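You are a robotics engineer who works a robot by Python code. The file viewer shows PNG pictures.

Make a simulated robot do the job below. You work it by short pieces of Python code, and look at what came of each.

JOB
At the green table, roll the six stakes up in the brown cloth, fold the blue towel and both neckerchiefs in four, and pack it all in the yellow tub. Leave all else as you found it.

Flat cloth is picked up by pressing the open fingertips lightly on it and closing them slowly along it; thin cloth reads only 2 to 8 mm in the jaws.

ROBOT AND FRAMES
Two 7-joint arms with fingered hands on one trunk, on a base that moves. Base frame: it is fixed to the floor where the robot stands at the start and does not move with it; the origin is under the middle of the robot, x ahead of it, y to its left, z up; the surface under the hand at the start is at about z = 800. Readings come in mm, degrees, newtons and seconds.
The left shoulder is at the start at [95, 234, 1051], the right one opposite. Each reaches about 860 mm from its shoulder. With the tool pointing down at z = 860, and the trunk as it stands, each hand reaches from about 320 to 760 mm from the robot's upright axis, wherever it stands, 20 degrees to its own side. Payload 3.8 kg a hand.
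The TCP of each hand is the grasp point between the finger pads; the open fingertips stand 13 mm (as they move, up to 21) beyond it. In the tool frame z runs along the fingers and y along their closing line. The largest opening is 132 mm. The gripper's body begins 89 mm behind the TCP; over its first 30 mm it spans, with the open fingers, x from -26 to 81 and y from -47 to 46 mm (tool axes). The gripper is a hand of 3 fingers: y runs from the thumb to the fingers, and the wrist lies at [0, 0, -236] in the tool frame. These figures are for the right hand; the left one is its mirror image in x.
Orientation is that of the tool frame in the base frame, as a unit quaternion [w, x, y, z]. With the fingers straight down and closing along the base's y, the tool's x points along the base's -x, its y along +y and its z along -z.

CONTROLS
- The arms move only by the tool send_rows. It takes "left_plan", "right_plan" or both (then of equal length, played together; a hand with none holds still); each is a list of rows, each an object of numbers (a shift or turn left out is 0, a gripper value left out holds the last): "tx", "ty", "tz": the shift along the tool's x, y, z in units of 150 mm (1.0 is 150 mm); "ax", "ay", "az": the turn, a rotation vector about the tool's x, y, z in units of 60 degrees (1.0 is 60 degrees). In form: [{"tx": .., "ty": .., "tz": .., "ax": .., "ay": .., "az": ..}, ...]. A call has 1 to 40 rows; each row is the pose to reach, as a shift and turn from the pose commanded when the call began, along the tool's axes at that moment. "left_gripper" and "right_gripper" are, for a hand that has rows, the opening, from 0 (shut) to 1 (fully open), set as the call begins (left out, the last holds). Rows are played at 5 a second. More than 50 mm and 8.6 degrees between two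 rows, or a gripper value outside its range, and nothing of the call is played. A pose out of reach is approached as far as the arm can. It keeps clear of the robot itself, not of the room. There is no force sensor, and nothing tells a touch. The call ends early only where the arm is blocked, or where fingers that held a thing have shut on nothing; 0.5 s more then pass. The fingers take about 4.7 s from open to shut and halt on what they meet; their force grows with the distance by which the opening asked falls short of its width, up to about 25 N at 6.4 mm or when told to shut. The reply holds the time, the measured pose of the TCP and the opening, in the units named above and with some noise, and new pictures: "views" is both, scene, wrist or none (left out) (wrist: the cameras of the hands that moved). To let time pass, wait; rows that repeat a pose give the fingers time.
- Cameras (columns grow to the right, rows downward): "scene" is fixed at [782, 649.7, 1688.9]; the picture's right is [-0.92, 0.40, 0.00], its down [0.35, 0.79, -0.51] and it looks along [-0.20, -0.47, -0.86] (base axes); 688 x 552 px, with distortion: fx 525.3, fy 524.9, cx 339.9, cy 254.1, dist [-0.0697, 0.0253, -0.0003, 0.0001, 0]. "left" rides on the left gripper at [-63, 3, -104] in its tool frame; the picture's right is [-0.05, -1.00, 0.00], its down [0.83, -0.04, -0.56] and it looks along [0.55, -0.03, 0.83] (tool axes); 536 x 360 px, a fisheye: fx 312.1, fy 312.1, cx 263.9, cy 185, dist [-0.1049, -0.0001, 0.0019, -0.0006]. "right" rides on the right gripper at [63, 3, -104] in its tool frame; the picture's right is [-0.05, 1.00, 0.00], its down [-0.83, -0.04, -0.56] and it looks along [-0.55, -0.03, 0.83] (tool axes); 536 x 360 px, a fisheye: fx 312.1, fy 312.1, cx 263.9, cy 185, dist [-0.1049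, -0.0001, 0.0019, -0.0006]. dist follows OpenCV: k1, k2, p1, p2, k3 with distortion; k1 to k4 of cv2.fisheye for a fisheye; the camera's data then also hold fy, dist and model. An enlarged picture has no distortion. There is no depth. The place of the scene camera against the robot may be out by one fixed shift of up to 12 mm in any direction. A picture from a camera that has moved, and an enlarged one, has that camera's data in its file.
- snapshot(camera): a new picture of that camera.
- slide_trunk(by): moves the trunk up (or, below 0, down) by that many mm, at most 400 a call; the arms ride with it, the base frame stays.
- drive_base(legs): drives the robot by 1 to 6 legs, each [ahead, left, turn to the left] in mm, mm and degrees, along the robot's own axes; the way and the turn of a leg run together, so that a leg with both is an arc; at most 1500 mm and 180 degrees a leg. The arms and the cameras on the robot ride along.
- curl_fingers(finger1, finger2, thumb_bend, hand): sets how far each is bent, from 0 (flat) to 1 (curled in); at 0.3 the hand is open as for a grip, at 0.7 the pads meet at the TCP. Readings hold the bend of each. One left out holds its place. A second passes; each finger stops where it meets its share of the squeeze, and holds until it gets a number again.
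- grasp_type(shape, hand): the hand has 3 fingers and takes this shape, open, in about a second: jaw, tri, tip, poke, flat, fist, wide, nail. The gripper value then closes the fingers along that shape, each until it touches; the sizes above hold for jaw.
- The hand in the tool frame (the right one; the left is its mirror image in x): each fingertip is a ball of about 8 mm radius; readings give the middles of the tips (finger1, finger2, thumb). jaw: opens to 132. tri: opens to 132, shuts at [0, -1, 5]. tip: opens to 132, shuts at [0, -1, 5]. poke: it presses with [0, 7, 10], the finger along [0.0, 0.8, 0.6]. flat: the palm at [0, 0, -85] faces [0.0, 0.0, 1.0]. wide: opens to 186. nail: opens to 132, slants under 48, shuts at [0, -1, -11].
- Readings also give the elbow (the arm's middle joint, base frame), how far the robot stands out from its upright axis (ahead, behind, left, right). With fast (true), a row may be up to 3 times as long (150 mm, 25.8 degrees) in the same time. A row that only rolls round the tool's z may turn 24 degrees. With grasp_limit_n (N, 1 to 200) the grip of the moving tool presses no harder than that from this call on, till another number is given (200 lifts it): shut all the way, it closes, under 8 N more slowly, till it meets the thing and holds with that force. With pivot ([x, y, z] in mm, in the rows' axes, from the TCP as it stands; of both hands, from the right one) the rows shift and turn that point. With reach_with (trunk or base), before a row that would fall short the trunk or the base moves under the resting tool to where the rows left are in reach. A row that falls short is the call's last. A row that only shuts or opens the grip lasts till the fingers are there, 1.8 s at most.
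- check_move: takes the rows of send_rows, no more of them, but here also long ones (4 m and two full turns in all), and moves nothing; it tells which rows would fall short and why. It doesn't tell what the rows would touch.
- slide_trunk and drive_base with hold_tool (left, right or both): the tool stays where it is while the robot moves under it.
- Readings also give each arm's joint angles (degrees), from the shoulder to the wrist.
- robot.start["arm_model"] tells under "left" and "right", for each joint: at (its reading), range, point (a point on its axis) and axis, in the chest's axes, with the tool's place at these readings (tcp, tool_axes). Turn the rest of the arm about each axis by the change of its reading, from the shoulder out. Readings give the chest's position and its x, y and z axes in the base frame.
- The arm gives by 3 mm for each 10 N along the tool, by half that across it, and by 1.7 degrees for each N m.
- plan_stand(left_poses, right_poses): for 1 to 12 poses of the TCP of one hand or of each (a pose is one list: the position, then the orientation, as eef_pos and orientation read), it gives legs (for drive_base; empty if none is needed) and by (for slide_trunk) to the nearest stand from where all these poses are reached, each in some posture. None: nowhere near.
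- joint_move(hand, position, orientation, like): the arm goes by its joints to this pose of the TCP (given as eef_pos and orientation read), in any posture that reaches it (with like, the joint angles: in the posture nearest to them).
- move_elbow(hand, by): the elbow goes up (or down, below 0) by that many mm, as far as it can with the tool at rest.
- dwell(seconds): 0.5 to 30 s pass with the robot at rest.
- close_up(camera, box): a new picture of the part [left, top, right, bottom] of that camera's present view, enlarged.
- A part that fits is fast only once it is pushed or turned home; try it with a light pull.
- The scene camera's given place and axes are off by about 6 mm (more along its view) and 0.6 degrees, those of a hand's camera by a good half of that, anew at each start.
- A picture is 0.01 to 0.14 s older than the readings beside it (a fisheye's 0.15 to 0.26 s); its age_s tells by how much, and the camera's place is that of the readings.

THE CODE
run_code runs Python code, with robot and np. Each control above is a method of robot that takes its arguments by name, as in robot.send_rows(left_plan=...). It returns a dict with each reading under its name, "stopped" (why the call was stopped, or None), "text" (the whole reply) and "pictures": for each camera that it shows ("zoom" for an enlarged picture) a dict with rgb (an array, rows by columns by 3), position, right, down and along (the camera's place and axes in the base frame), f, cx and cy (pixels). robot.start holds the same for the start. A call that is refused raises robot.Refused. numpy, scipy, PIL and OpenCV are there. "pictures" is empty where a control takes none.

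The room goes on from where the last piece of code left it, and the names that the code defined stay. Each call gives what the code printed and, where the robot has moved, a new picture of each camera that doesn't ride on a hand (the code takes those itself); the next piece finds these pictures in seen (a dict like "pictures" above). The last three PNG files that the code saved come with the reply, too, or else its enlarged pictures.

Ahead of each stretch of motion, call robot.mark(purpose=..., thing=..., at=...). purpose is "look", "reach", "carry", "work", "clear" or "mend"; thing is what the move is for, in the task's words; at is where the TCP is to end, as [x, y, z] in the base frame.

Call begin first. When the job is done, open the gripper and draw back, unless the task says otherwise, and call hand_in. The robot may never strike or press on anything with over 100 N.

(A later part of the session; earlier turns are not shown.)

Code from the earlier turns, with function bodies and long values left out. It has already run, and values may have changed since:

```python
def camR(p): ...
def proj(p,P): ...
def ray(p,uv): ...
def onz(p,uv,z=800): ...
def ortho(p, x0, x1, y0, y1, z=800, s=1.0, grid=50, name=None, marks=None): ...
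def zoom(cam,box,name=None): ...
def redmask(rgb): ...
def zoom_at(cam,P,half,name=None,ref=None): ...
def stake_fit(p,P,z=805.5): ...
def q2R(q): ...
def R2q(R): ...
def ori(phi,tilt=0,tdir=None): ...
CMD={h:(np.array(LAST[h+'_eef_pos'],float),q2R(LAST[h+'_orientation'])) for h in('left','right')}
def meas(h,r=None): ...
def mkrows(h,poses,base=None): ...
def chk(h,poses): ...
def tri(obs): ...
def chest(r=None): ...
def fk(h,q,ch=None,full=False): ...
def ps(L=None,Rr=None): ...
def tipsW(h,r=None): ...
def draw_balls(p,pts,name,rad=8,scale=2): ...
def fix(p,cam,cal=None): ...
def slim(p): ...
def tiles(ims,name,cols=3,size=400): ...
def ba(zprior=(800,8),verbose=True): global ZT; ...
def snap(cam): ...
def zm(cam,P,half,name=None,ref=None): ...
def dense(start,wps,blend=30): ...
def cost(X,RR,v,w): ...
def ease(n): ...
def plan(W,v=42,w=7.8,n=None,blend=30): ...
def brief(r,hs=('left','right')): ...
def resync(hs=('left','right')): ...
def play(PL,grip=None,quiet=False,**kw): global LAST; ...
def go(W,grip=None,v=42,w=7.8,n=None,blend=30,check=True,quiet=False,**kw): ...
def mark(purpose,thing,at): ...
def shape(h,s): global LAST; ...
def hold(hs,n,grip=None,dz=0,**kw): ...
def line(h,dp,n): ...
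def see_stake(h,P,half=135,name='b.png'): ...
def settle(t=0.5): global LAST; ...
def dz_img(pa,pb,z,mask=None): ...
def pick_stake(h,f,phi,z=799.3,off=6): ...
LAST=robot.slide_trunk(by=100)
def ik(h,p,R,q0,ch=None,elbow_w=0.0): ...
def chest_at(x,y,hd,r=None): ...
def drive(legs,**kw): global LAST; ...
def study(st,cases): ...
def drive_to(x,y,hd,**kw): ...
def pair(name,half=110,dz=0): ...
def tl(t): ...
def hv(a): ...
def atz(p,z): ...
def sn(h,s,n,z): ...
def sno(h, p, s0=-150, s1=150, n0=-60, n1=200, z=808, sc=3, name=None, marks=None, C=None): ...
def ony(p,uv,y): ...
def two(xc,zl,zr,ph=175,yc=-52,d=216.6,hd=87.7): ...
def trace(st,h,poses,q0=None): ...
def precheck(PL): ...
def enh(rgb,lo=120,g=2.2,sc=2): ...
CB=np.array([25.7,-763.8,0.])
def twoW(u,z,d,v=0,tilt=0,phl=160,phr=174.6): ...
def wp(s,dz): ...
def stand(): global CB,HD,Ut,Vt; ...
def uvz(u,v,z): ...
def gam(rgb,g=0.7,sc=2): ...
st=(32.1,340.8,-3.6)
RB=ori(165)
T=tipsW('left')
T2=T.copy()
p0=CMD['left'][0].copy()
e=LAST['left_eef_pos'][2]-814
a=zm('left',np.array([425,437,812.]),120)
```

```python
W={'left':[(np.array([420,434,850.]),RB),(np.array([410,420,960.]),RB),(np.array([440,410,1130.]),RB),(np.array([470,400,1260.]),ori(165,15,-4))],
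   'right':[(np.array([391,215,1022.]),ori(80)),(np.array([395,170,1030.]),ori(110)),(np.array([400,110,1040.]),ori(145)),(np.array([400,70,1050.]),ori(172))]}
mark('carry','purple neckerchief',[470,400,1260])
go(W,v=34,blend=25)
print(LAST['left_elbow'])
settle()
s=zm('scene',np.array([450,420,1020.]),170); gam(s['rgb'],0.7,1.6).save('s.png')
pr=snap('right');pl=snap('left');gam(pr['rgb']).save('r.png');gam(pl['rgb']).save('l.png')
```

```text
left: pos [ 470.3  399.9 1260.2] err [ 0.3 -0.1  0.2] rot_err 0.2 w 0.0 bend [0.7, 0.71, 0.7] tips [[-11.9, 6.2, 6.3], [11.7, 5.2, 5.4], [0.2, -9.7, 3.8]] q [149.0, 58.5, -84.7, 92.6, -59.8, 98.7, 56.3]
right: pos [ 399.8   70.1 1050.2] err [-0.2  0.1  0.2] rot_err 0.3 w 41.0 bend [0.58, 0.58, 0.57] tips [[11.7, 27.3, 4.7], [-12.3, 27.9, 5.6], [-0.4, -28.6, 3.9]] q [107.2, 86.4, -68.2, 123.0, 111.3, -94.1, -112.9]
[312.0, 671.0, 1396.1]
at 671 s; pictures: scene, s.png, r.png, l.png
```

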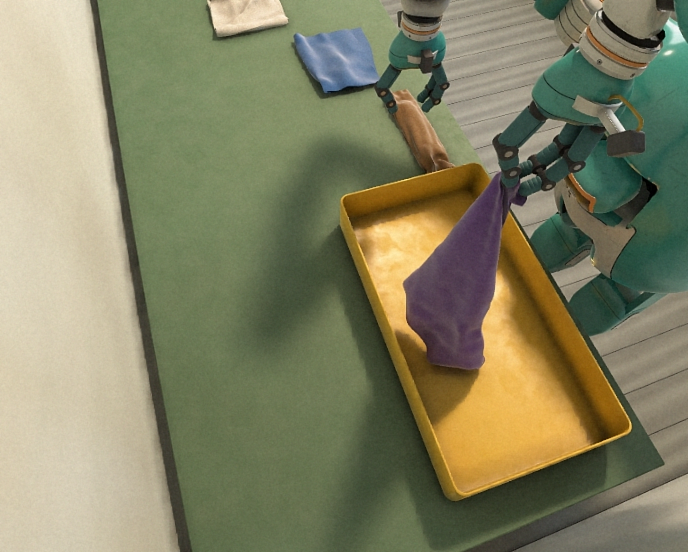

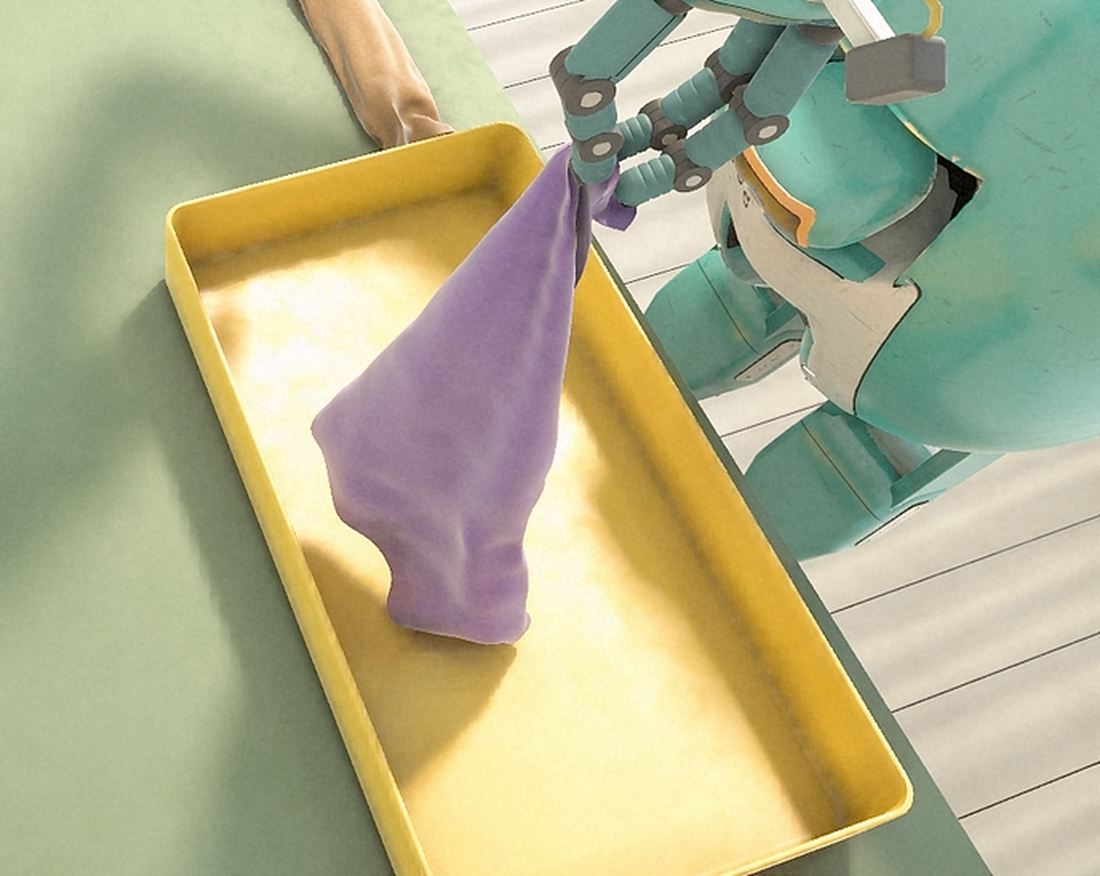

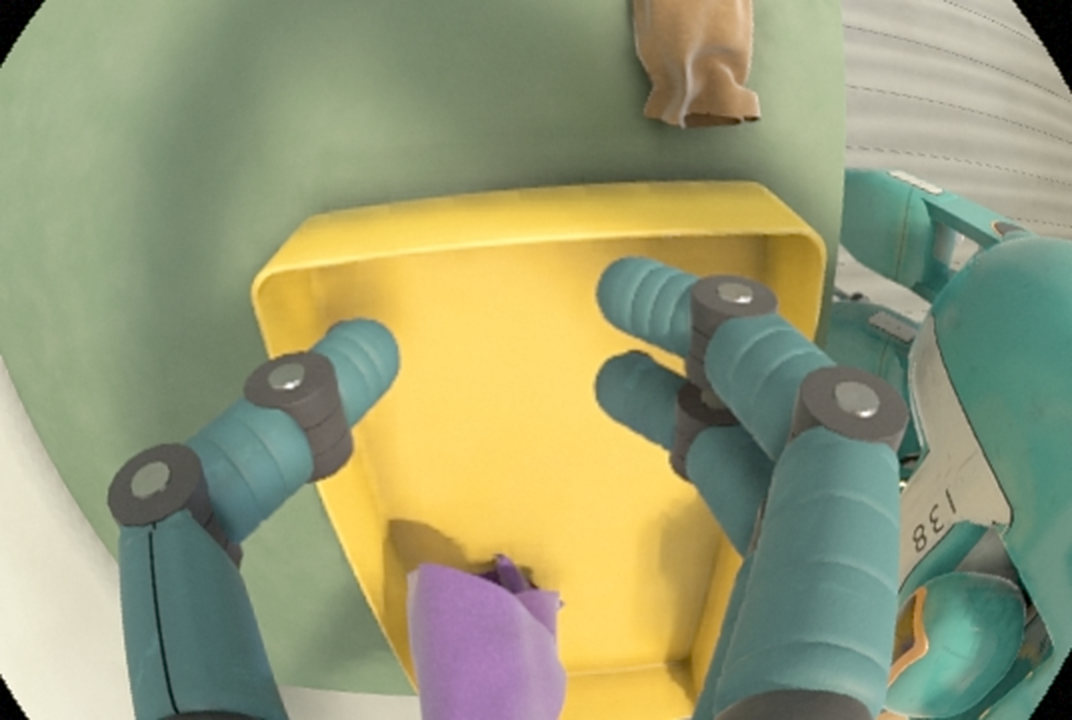

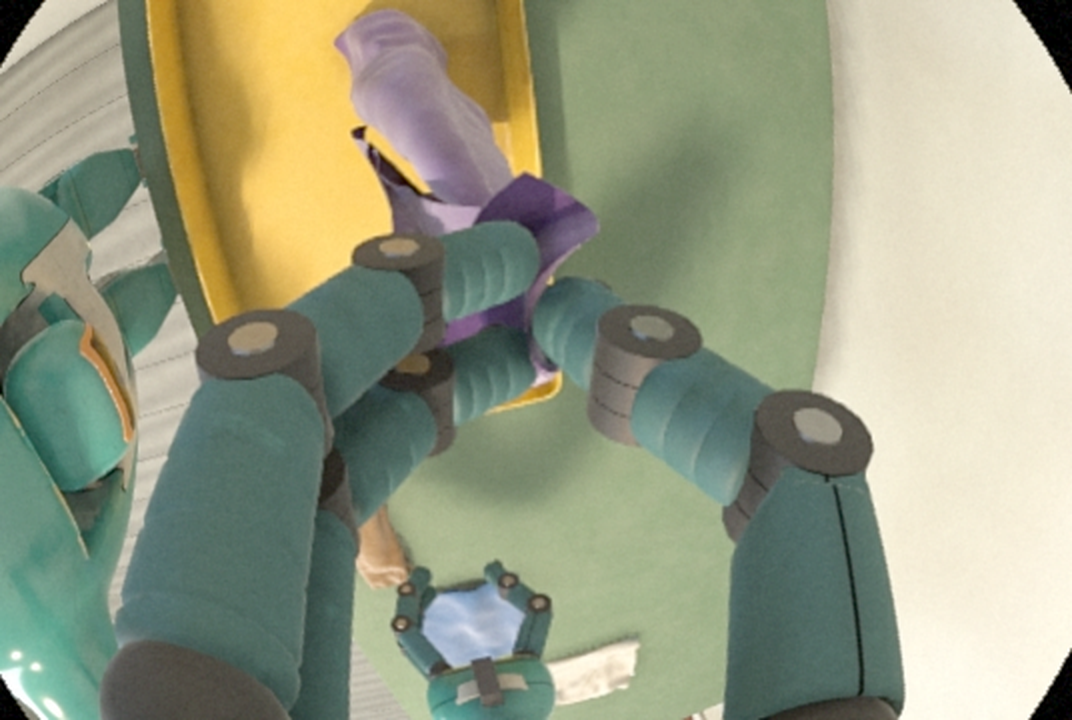

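```python
mark('carry','purple neckerchief',[545,-90,1260])
drive_to(100,-140,-4.4)
stand(); print(CB,HD)
settle()
s=zm('scene',np.array([540,-80,1000.]),120); gam(s['rgb'],0.7,1.6).save('s.png'); PS=s
pr=snap('right');pl=snap('left');gam(pr['rgb']).save('r.png');gam(pl['rgb']).save('l.png')
```

```text
base [94.1, -149.5, -4.6] None 676.5
left: pos [ 535.9  -95.6 1259.6] err [0. 0. 0.] rot_err 0.0 w 0.0 bend [0.7, 0.71, 0.7] tips [[-11.9, 6.2, 6.3], [11.7, 5.2, 5.4], [0.2, -9.7, 3.8]] q [149.0, 58.5, -84.7, 92.7, -59.8, 98.6, 56.4]
right: pos [ 460.1 -424.2 1050. ] err [0. 0. 0.] rot_err 0.0 w 41.0 bend [0.58, 0.58, 0.57] tips [[11.7, 27.3, 4.7], [-12.3, 27.9, 5.6], [-0.4, -28.6, 3.9]] q [107.2, 86.3, -68.2, 123.0, 111.3, -94.0, -112.9]
[  94.1 -149.5    0. ] -4.6
at 678 s; pictures: scene, s.png, r.png, l.png
```

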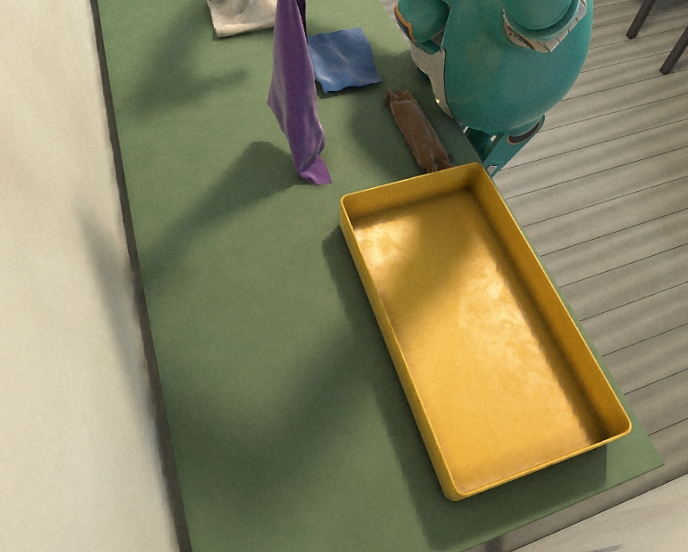

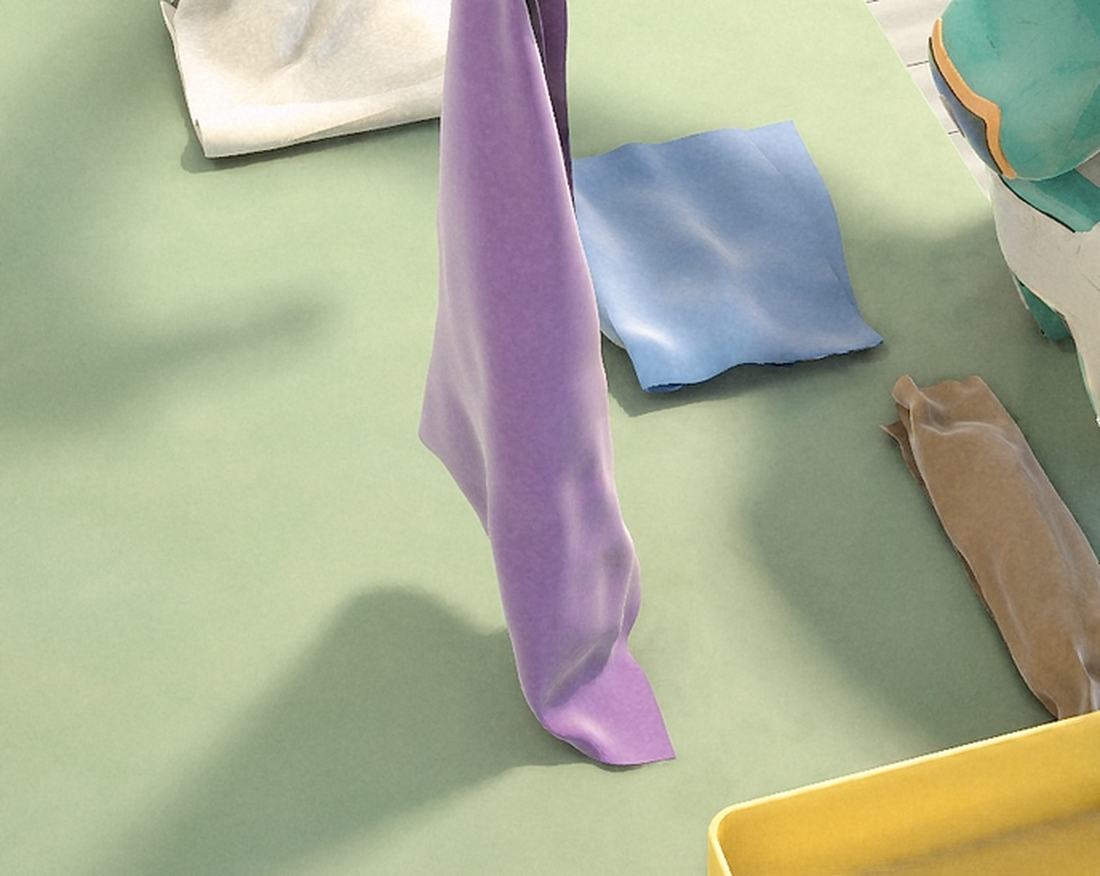

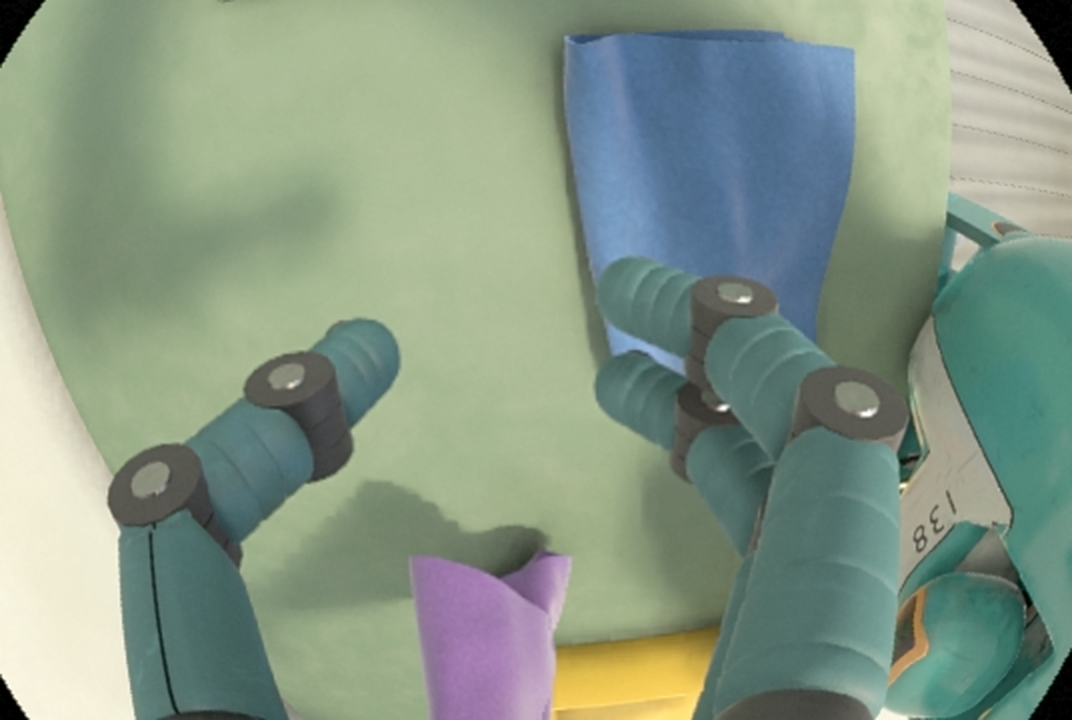

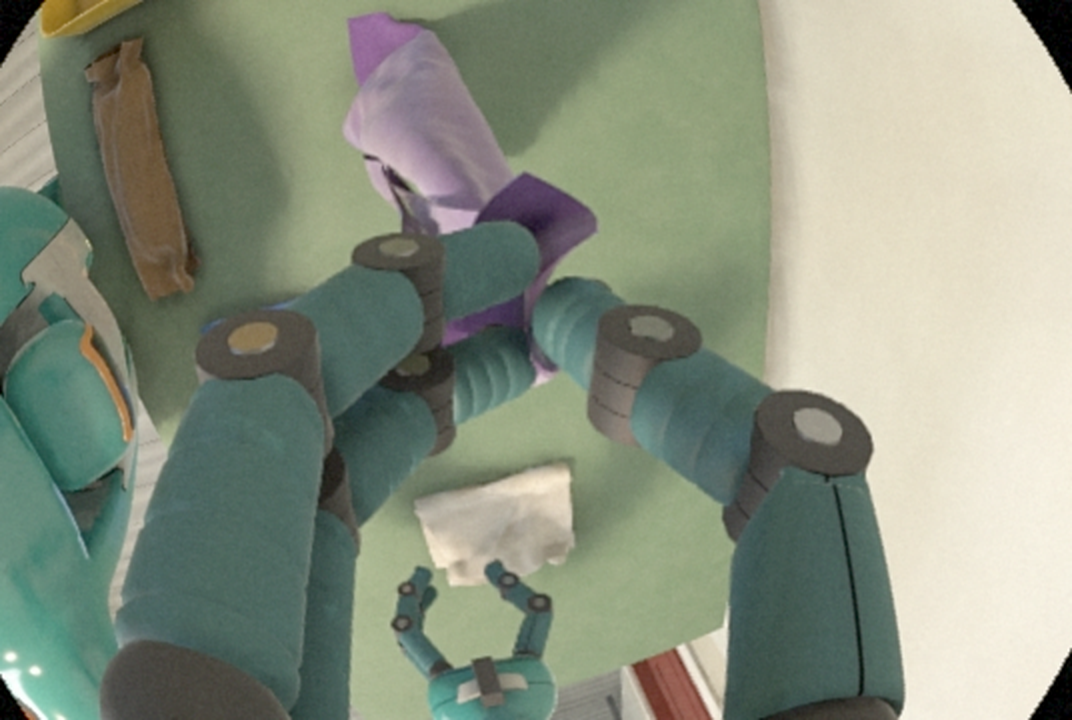

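```python
a=zm('right',np.array([520,-110,890.]),55); gam(a['rgb'],0.7,1.7).save('a.png'); PRa=a
b=zm('left',np.array([510,-70,900.]),50); gam(b['rgb'],0.7,1.7).save('b.png'); PLb=b
print(tri([(PS,np.array([420,440])/1.6),(pr,np.array([411,556])/2.)]))
print(onz(PS,np.array([675,757])/1.6,804))
```

```text
(array([ 582.7, -188. ,  892.9]), [2.342088032589671, 2.342088032589604])
[[514.9  -3.9 804. ]]
at 680 s; pictures: a.png, b.png
```

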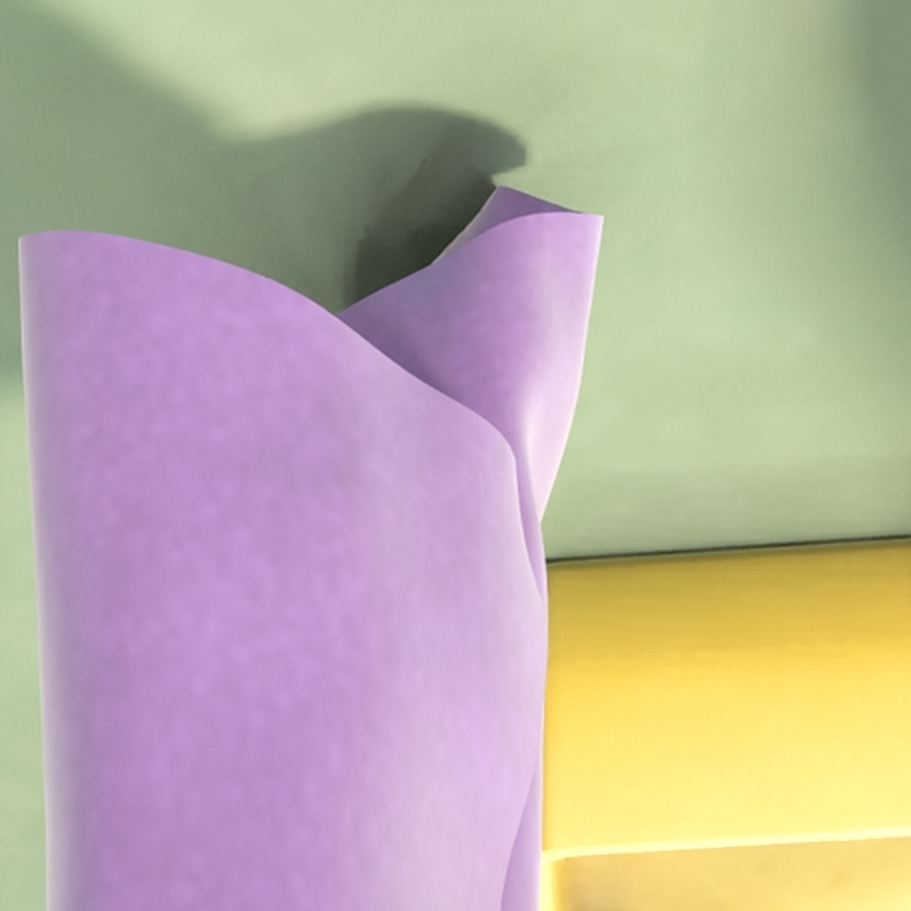

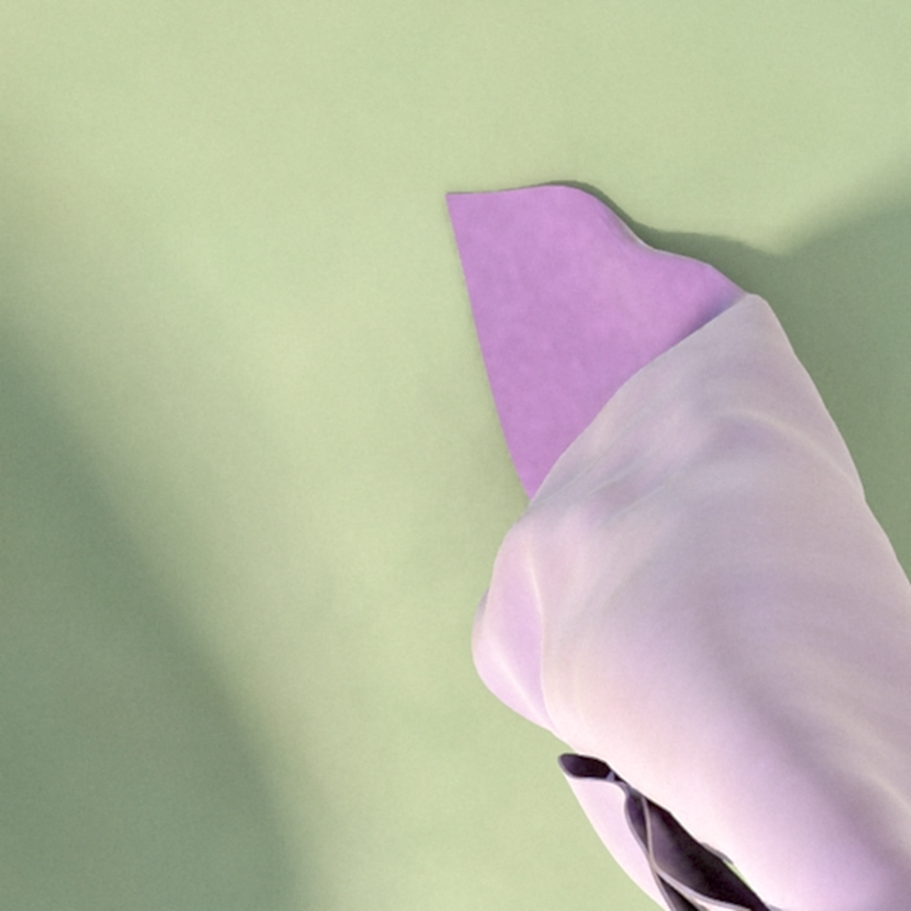

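```python
for uvl in [(560,757),(625,800),(480,660),(540,715)]:
  for uvr in [(513,450),(603,215),(498,186),(545,600)]:
    P,e=tri([(PRa,np.array(uvr)/1.7),(PLb,np.array(uvl)/1.7)])
    if e[0]<8: print(uvl,uvr,P.round(0),np.round(e[0],1))
b=zm('left',np.array([515,-110,920.]),38); gam(b['rgb'],0.6,1.7).save('b.png'); PLb2=b
a=zm('right',np.array([500,-120,930.]),32); gam(a['rgb'],0.8,1.7).save('a.png'); PRa2=a
print(a['position'],b['position'])
```

```text
(560, 757) (513, 450) [ 503. -115.  906.] 4.9
(560, 757) (603, 215) [ 490. -122.  855.] 5.3
(560, 757) (498, 186) [ 501. -125.  847.] 6.5
(560, 757) (545, 600) [ 501. -109.  935.] 1.8
(625, 800) (513, 450) [ 507. -125.  912.] 1.5
(625, 800) (498, 186) [ 507. -137.  856.] 0.7
(625, 800) (545, 600) [ 506. -119.  940.] 4.1
(480, 660) (603, 215) [486. -98. 836.] 1.8
(540, 715) (513, 450) [ 503. -106.  901.] 6.3
(540, 715) (603, 215) [ 490. -112.  847.] 4.1
(540, 715) (545, 600) [ 502. -101.  930.] 3.0
[ 440.7 -488.7 1153.3] [ 522.2  -34.2 1362.2]
at 680 s; pictures: b.png, a.png
```

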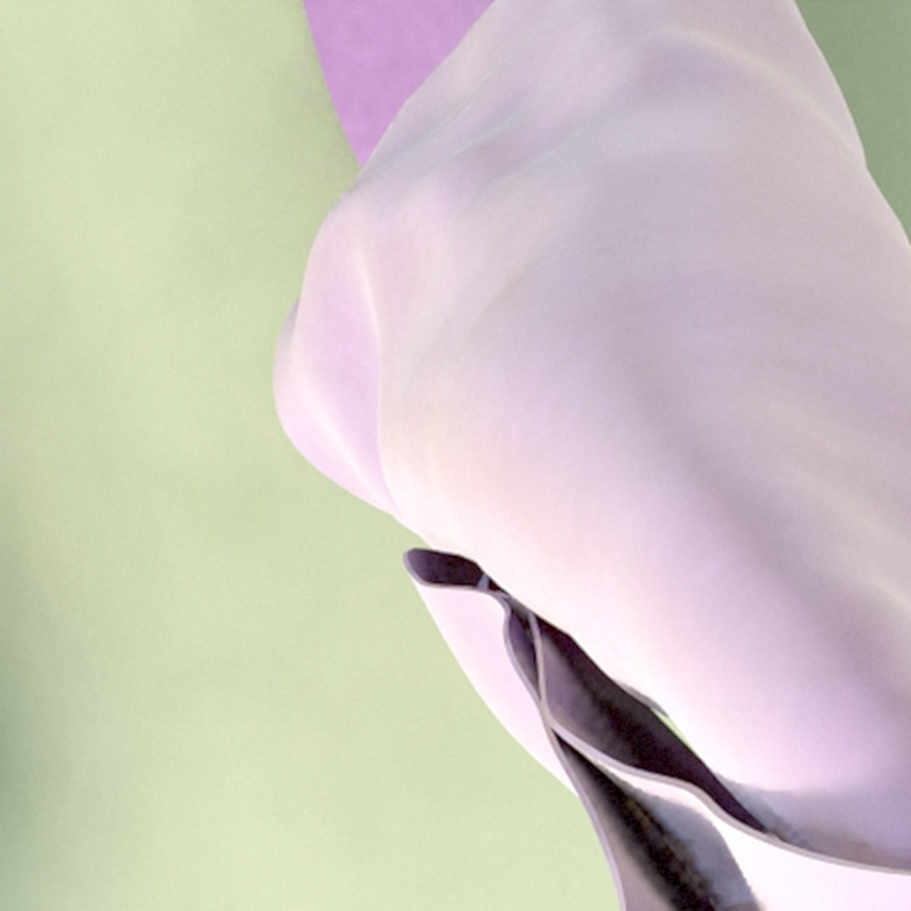

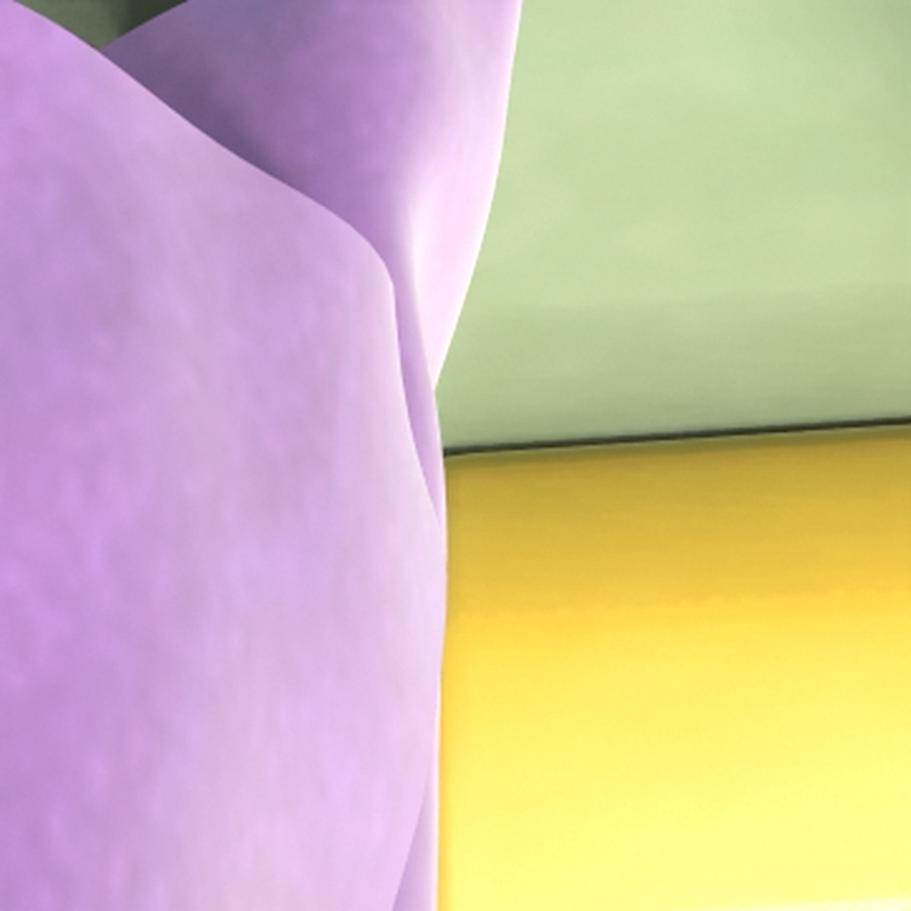

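```python
W={'left':[(np.array([536,-96,1290.]),ori(195,18,-4)),(np.array([536,-96,1310.]),ori(235,20,-4))],
   'right':[(np.array([455,-340,1010.]),ori(158,22,60)),(np.array([465,-245,985.]),ori(145,45,55))]}
print(precheck(plan(W,30,7.8,None,25)))
st=(94.1,-149.5,-4.6)
for h in W:
    for row in trace(st,h,W[h]): print(h,row)
print([ (j['range']) for j in robot.start['arm_model']['left']['joints']] if 'joints' in robot.start['arm_model']['left'] else robot.start['arm_model']['left'])
```

```text
right hand would fall short: row 10, 11 (row 10: joint 4 at its end (1 is at the shoulder); short by 5.0 mm and 1.0 degrees; another posture of the arm reaches the last pose; with reach_with the robot looks for a place from which the rows are in reach)
left fingertips at the last pose, as now bent (base frame): [[526.0, -94.0, 1300.0], [545.0, -107.0, 1307.0], [543.0, -88.0, 1308.0]]
right fingertips at the last pose, as now bent (base frame): [[439.0, -233.0, 973.0], [449.0, -219.0, 989.0], [490.0, -260.0, 982.0]]
False
left (0, [155, 58, -89, 90, -59, 98, 85], [364, 173, 1415])
left (0, [161, 57, -95, 88, -56, 97, 122], [344, 169, 1432])
right (0, [99, 90, -67, 137, 104, -65, -92], [260, -675, 1237])
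right (9, [44, 21, -2, 142, 60, -113, -87], [298, -484, 886])
{'at': [123.9, 77.66, -69.43, 114.72, -69.91, 97.68, -22.87], 'range': [[-66.0, 170.0], [-23.0, 147.0], [-147.0, 147.0], [2.0, 144.0], [-164.0, 164.0], [-115.0, 115.0], [-172.0, 172.0]], 'point': [[20.0, 173.9, 0.0], [36.9, 233.5, 30.4], [76.5, 306.1, 80.6], [183.0, 455.7, 215.0], [225.2, 380.6, 265.2], [278.8, 195.6, 327.2], [305.9, 195.4, 279.3]], 'axis': [[0.0, -0.9553, -0.2955], [-0.5578, -0.2453, 0.7929], [-0.4091, -0.75, -0.5198], [0.7759, 0.0138, -0.6307], [-0.265, 0.9144, -0.306], [0.8041, 0.3847, 0.4532], [-0.4919, 0.0026, 0.8706]], 'slides': [False, False, False, False, False, False, False], 'tcp': [395.1, 195.0, 121.4], 'tool_axes': [[-0.8706, 0.0043, -0.4919], [0.005, 1.0, -0.0001], [0.4919, -0.0026, -0.8706]]}
at 680 s; pictures: scene
```

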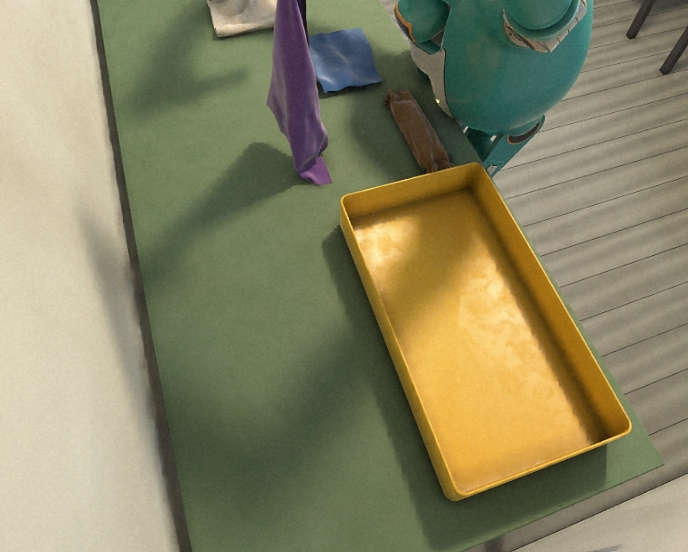

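```python
W={'left':[(np.array([575,-90,1295.]),ori(195,20,-4)),(np.array([610,-85,1310.]),ori(235,25,-4))],
   'right':[(np.array([510,-340,1015.]),ori(160,22,70)),(np.array([555,-245,990.]),ori(152,45,62))]}
for h in W:
    for row in trace(st,h,W[h]): print(h,row)
ok=precheck(plan(W,30,7.8,None,25)); print(ok)
if ok:
    mark('reach','purple neckerchief',[555,-245,990])
    go(W,grip={'right':36},v=30,blend=25)
    settle(1.0)
    s=zm('scene',np.array([600,-80,1000.]),120); gam(s['rgb'],0.7,1.5).save('s.png'); PS=s
    pr=snap('right');pl=snap('left');gam(pr['rgb']).save('r.png');gam(pl['rgb']).save('l.png')
```

```text
left (0, [153, 57, -89, 84, -63, 98, 80], [374, 167, 1409])
left (0, [155, 56, -95, 80, -65, 93, 115], [368, 162, 1416])
right (0, [98, 83, -67, 122, 109, -69, -103], [297, -659, 1225])
right (0, [87, 75, -66, 125, 89, -42, -85], [324, -649, 1174])
True
left: pos [ 610.1  -84.9 1310. ] err [0.1 0.1 0. ] rot_err 0.1 w 0.0 bend [0.71, 0.71, 0.7] tips [[-11.8, 3.7, 5.3], [11.6, 4.5, 3.9], [-0.1, -8.2, 4.0]] q [155.6, 55.8, -95.2, 79.6, -64.9, 93.5, 114.4]
right: pos [ 555.2 -245.6  990.1] err [ 0.2 -0.6  0.1] rot_err 0.2 w 36.7 bend [0.59, 0.59, 0.59] tips [[11.9, 26.4, 5.0], [-12.8, 26.2, 5.6], [0.1, -27.5, 4.1]] q [89.9, 75.6, -69.1, 124.6, 89.9, -40.1, -85.8]
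at 685 s; pictures: scene, s.png, r.png, l.png
```

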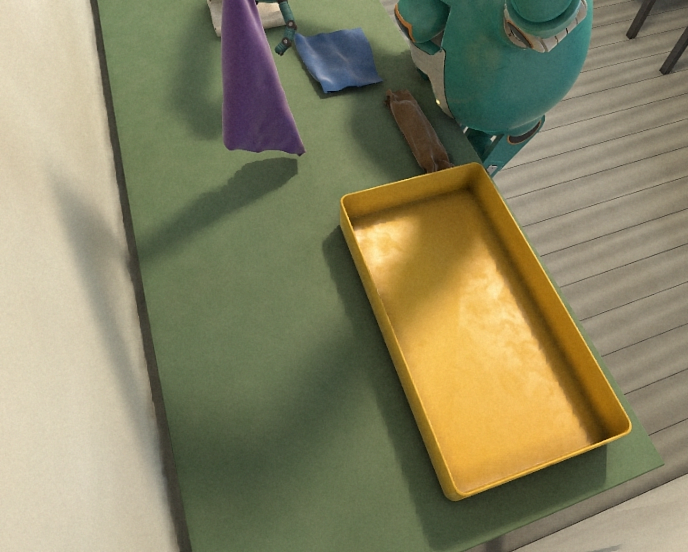

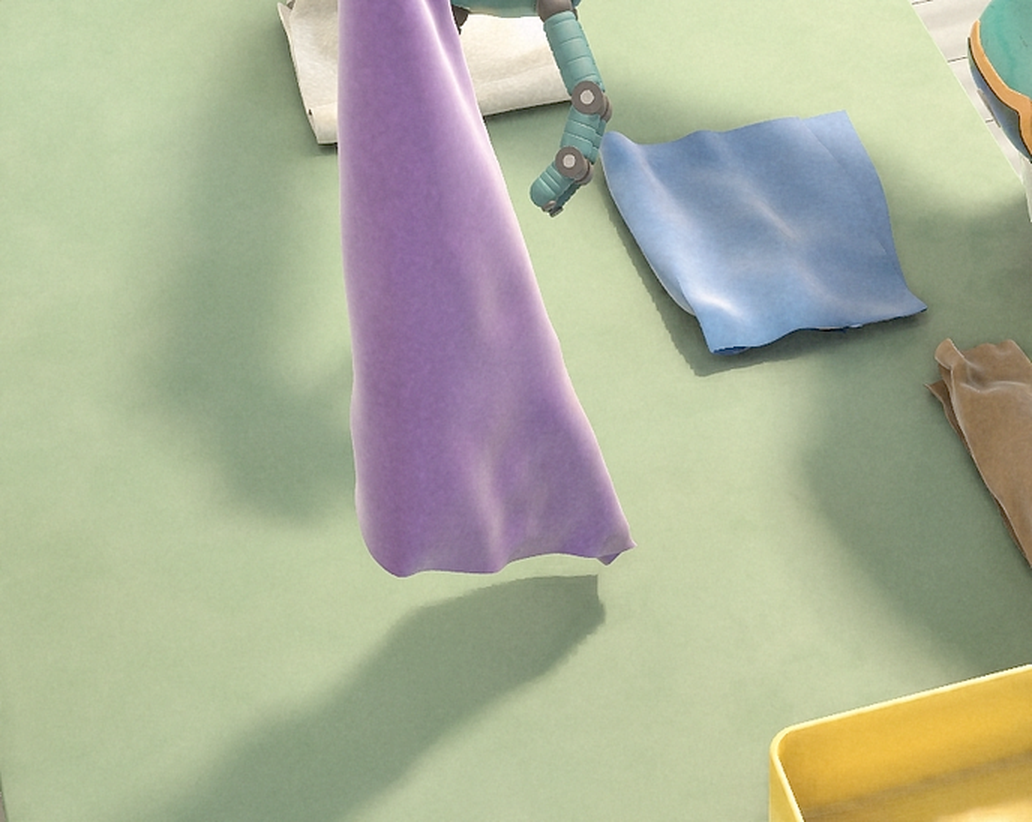

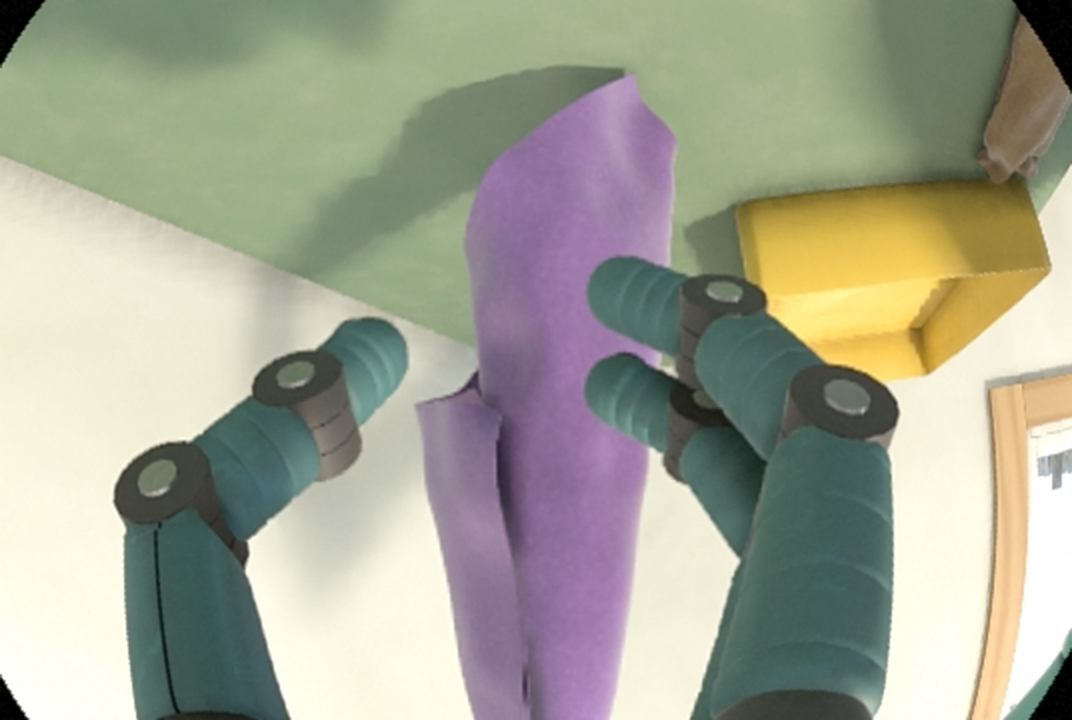

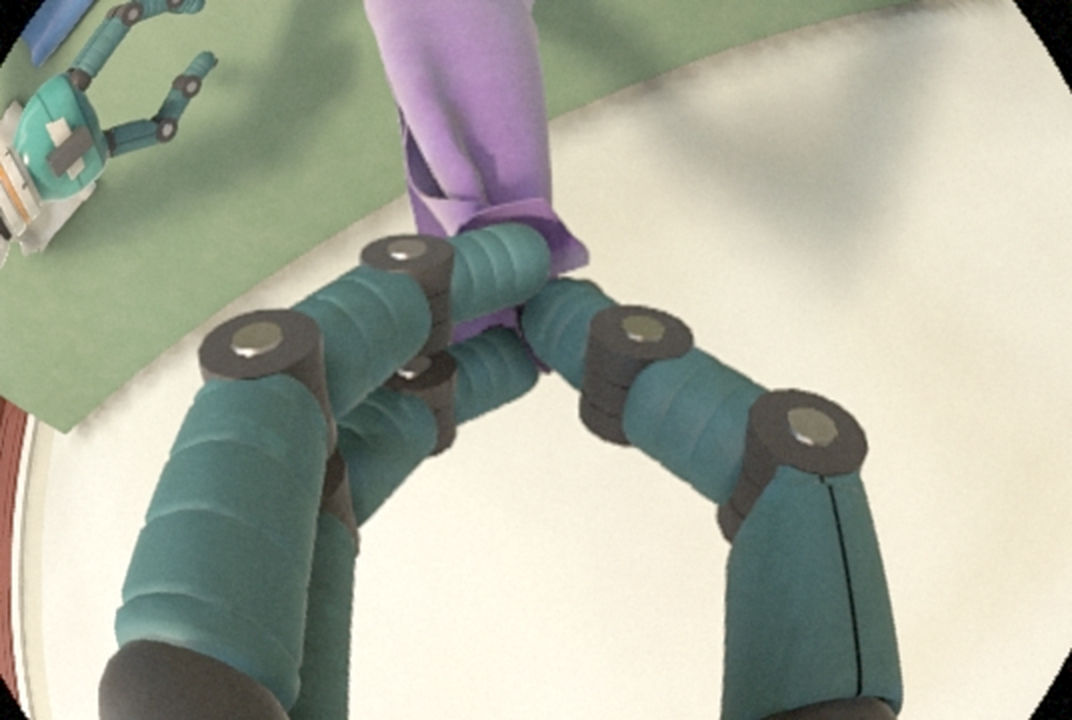

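```python
a=zm('right',np.array([625,-115,985.]),60); PRa=a
im=gam(a['rgb'],0.8,1.8); im.rotate(180).save('a.png'); print(im.size)
b=zm('left',CMD['left'][0],70); gam(b['rgb'],0.8,1.5).save('b.png')
print(a['position'],ray(pr,np.array([495,405])/2.),ray(pr,np.array([417,405])/2.))
```

```text
(964, 964)
[ 491.7 -347.4 1016.3] [[ 0.5  0.8 -0.1]] [[ 0.6  0.8 -0.1]]
at 686 s; pictures: a.png, b.png
```

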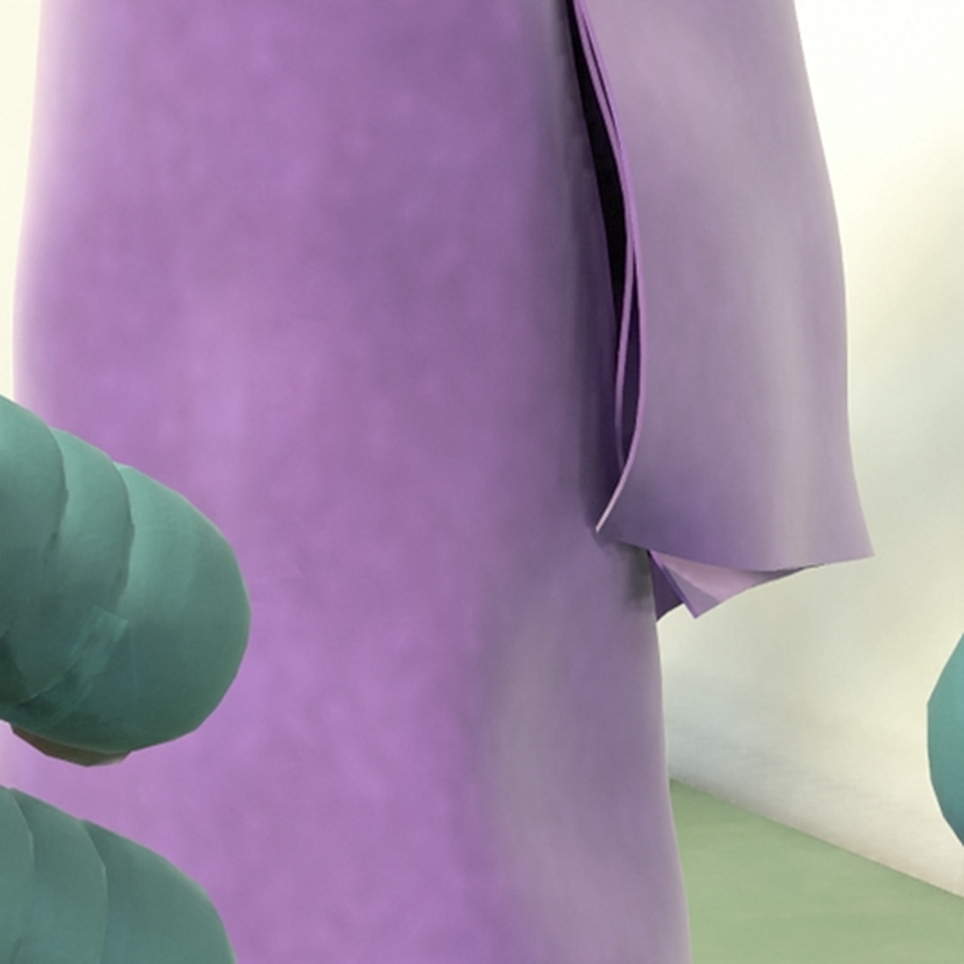

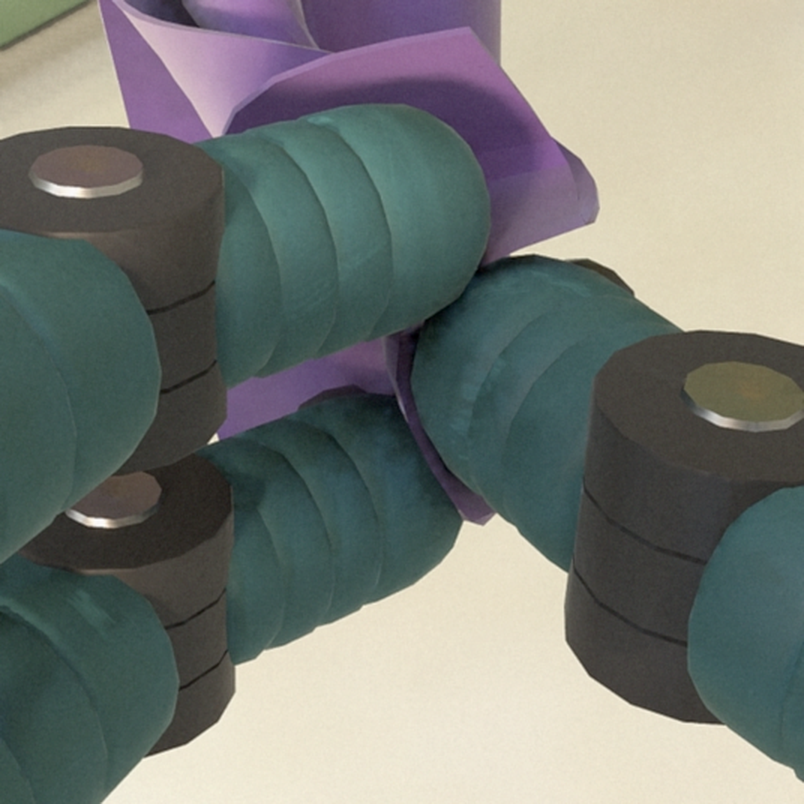

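```python
Wl=[((585,-130,1314),ori(235,25,-4)),((548,-275,1308),ori(235,22,-4)),((542,-195,1282),ori(235,20,-4)),((536,-115,1215),ori(228,13,-4)),((528,25,1045),ori(200))]
Wr=[((520,-340,1000),ori(160,25,70)),((490,-450,1010),ori(172)),((490,-440,1010),ori(172)),((495,-400,1005),ori(172)),((510,-290,990),ori(172))]
W={'left':[(np.array(p,float),R) for p,R in Wl],'right':[(np.array(p,float),R) for p,R in Wr]}
mark('work','purple neckerchief',Wl[-1][0])
go(W,grip={'right':26},v=26,blend=25)
settle(0.6)
s=zm('scene',np.array([550,-110,830.]),90); gam(s['rgb'],0.7,1.6).save('s.png'); PS=s
pr=snap('right');pl=snap('left');gam(pr['rgb']).save('r.png');gam(pl['rgb']).save('l.png')
```

```text
left: pos [ 527.2   24.6 1044.9] err [-0.8 -0.4 -0.1] rot_err 0.4 w 0.0 bend [0.72, 0.71, 0.7] tips [[-11.8, 3.7, 5.3], [11.6, 4.5, 3.9], [-0.1, -8.2, 4.0]] q [129.4, 77.9, -96.9, 116.9, -65.5, 82.2, 85.9]
right: pos [ 510.5 -290.2  990.4] err [ 0.5 -0.2  0.4] rot_err 0.3 w 25.7 bend [0.62, 0.62, 0.62] tips [[11.8, 22.1, 5.0], [-12.2, 21.2, 4.8], [-0.2, -21.8, 4.7]] q [107.2, 59.0, -73.6, 113.2, 101.5, -89.1, -98.6]
at 692 s; pictures: scene, s.png, r.png, l.png
```

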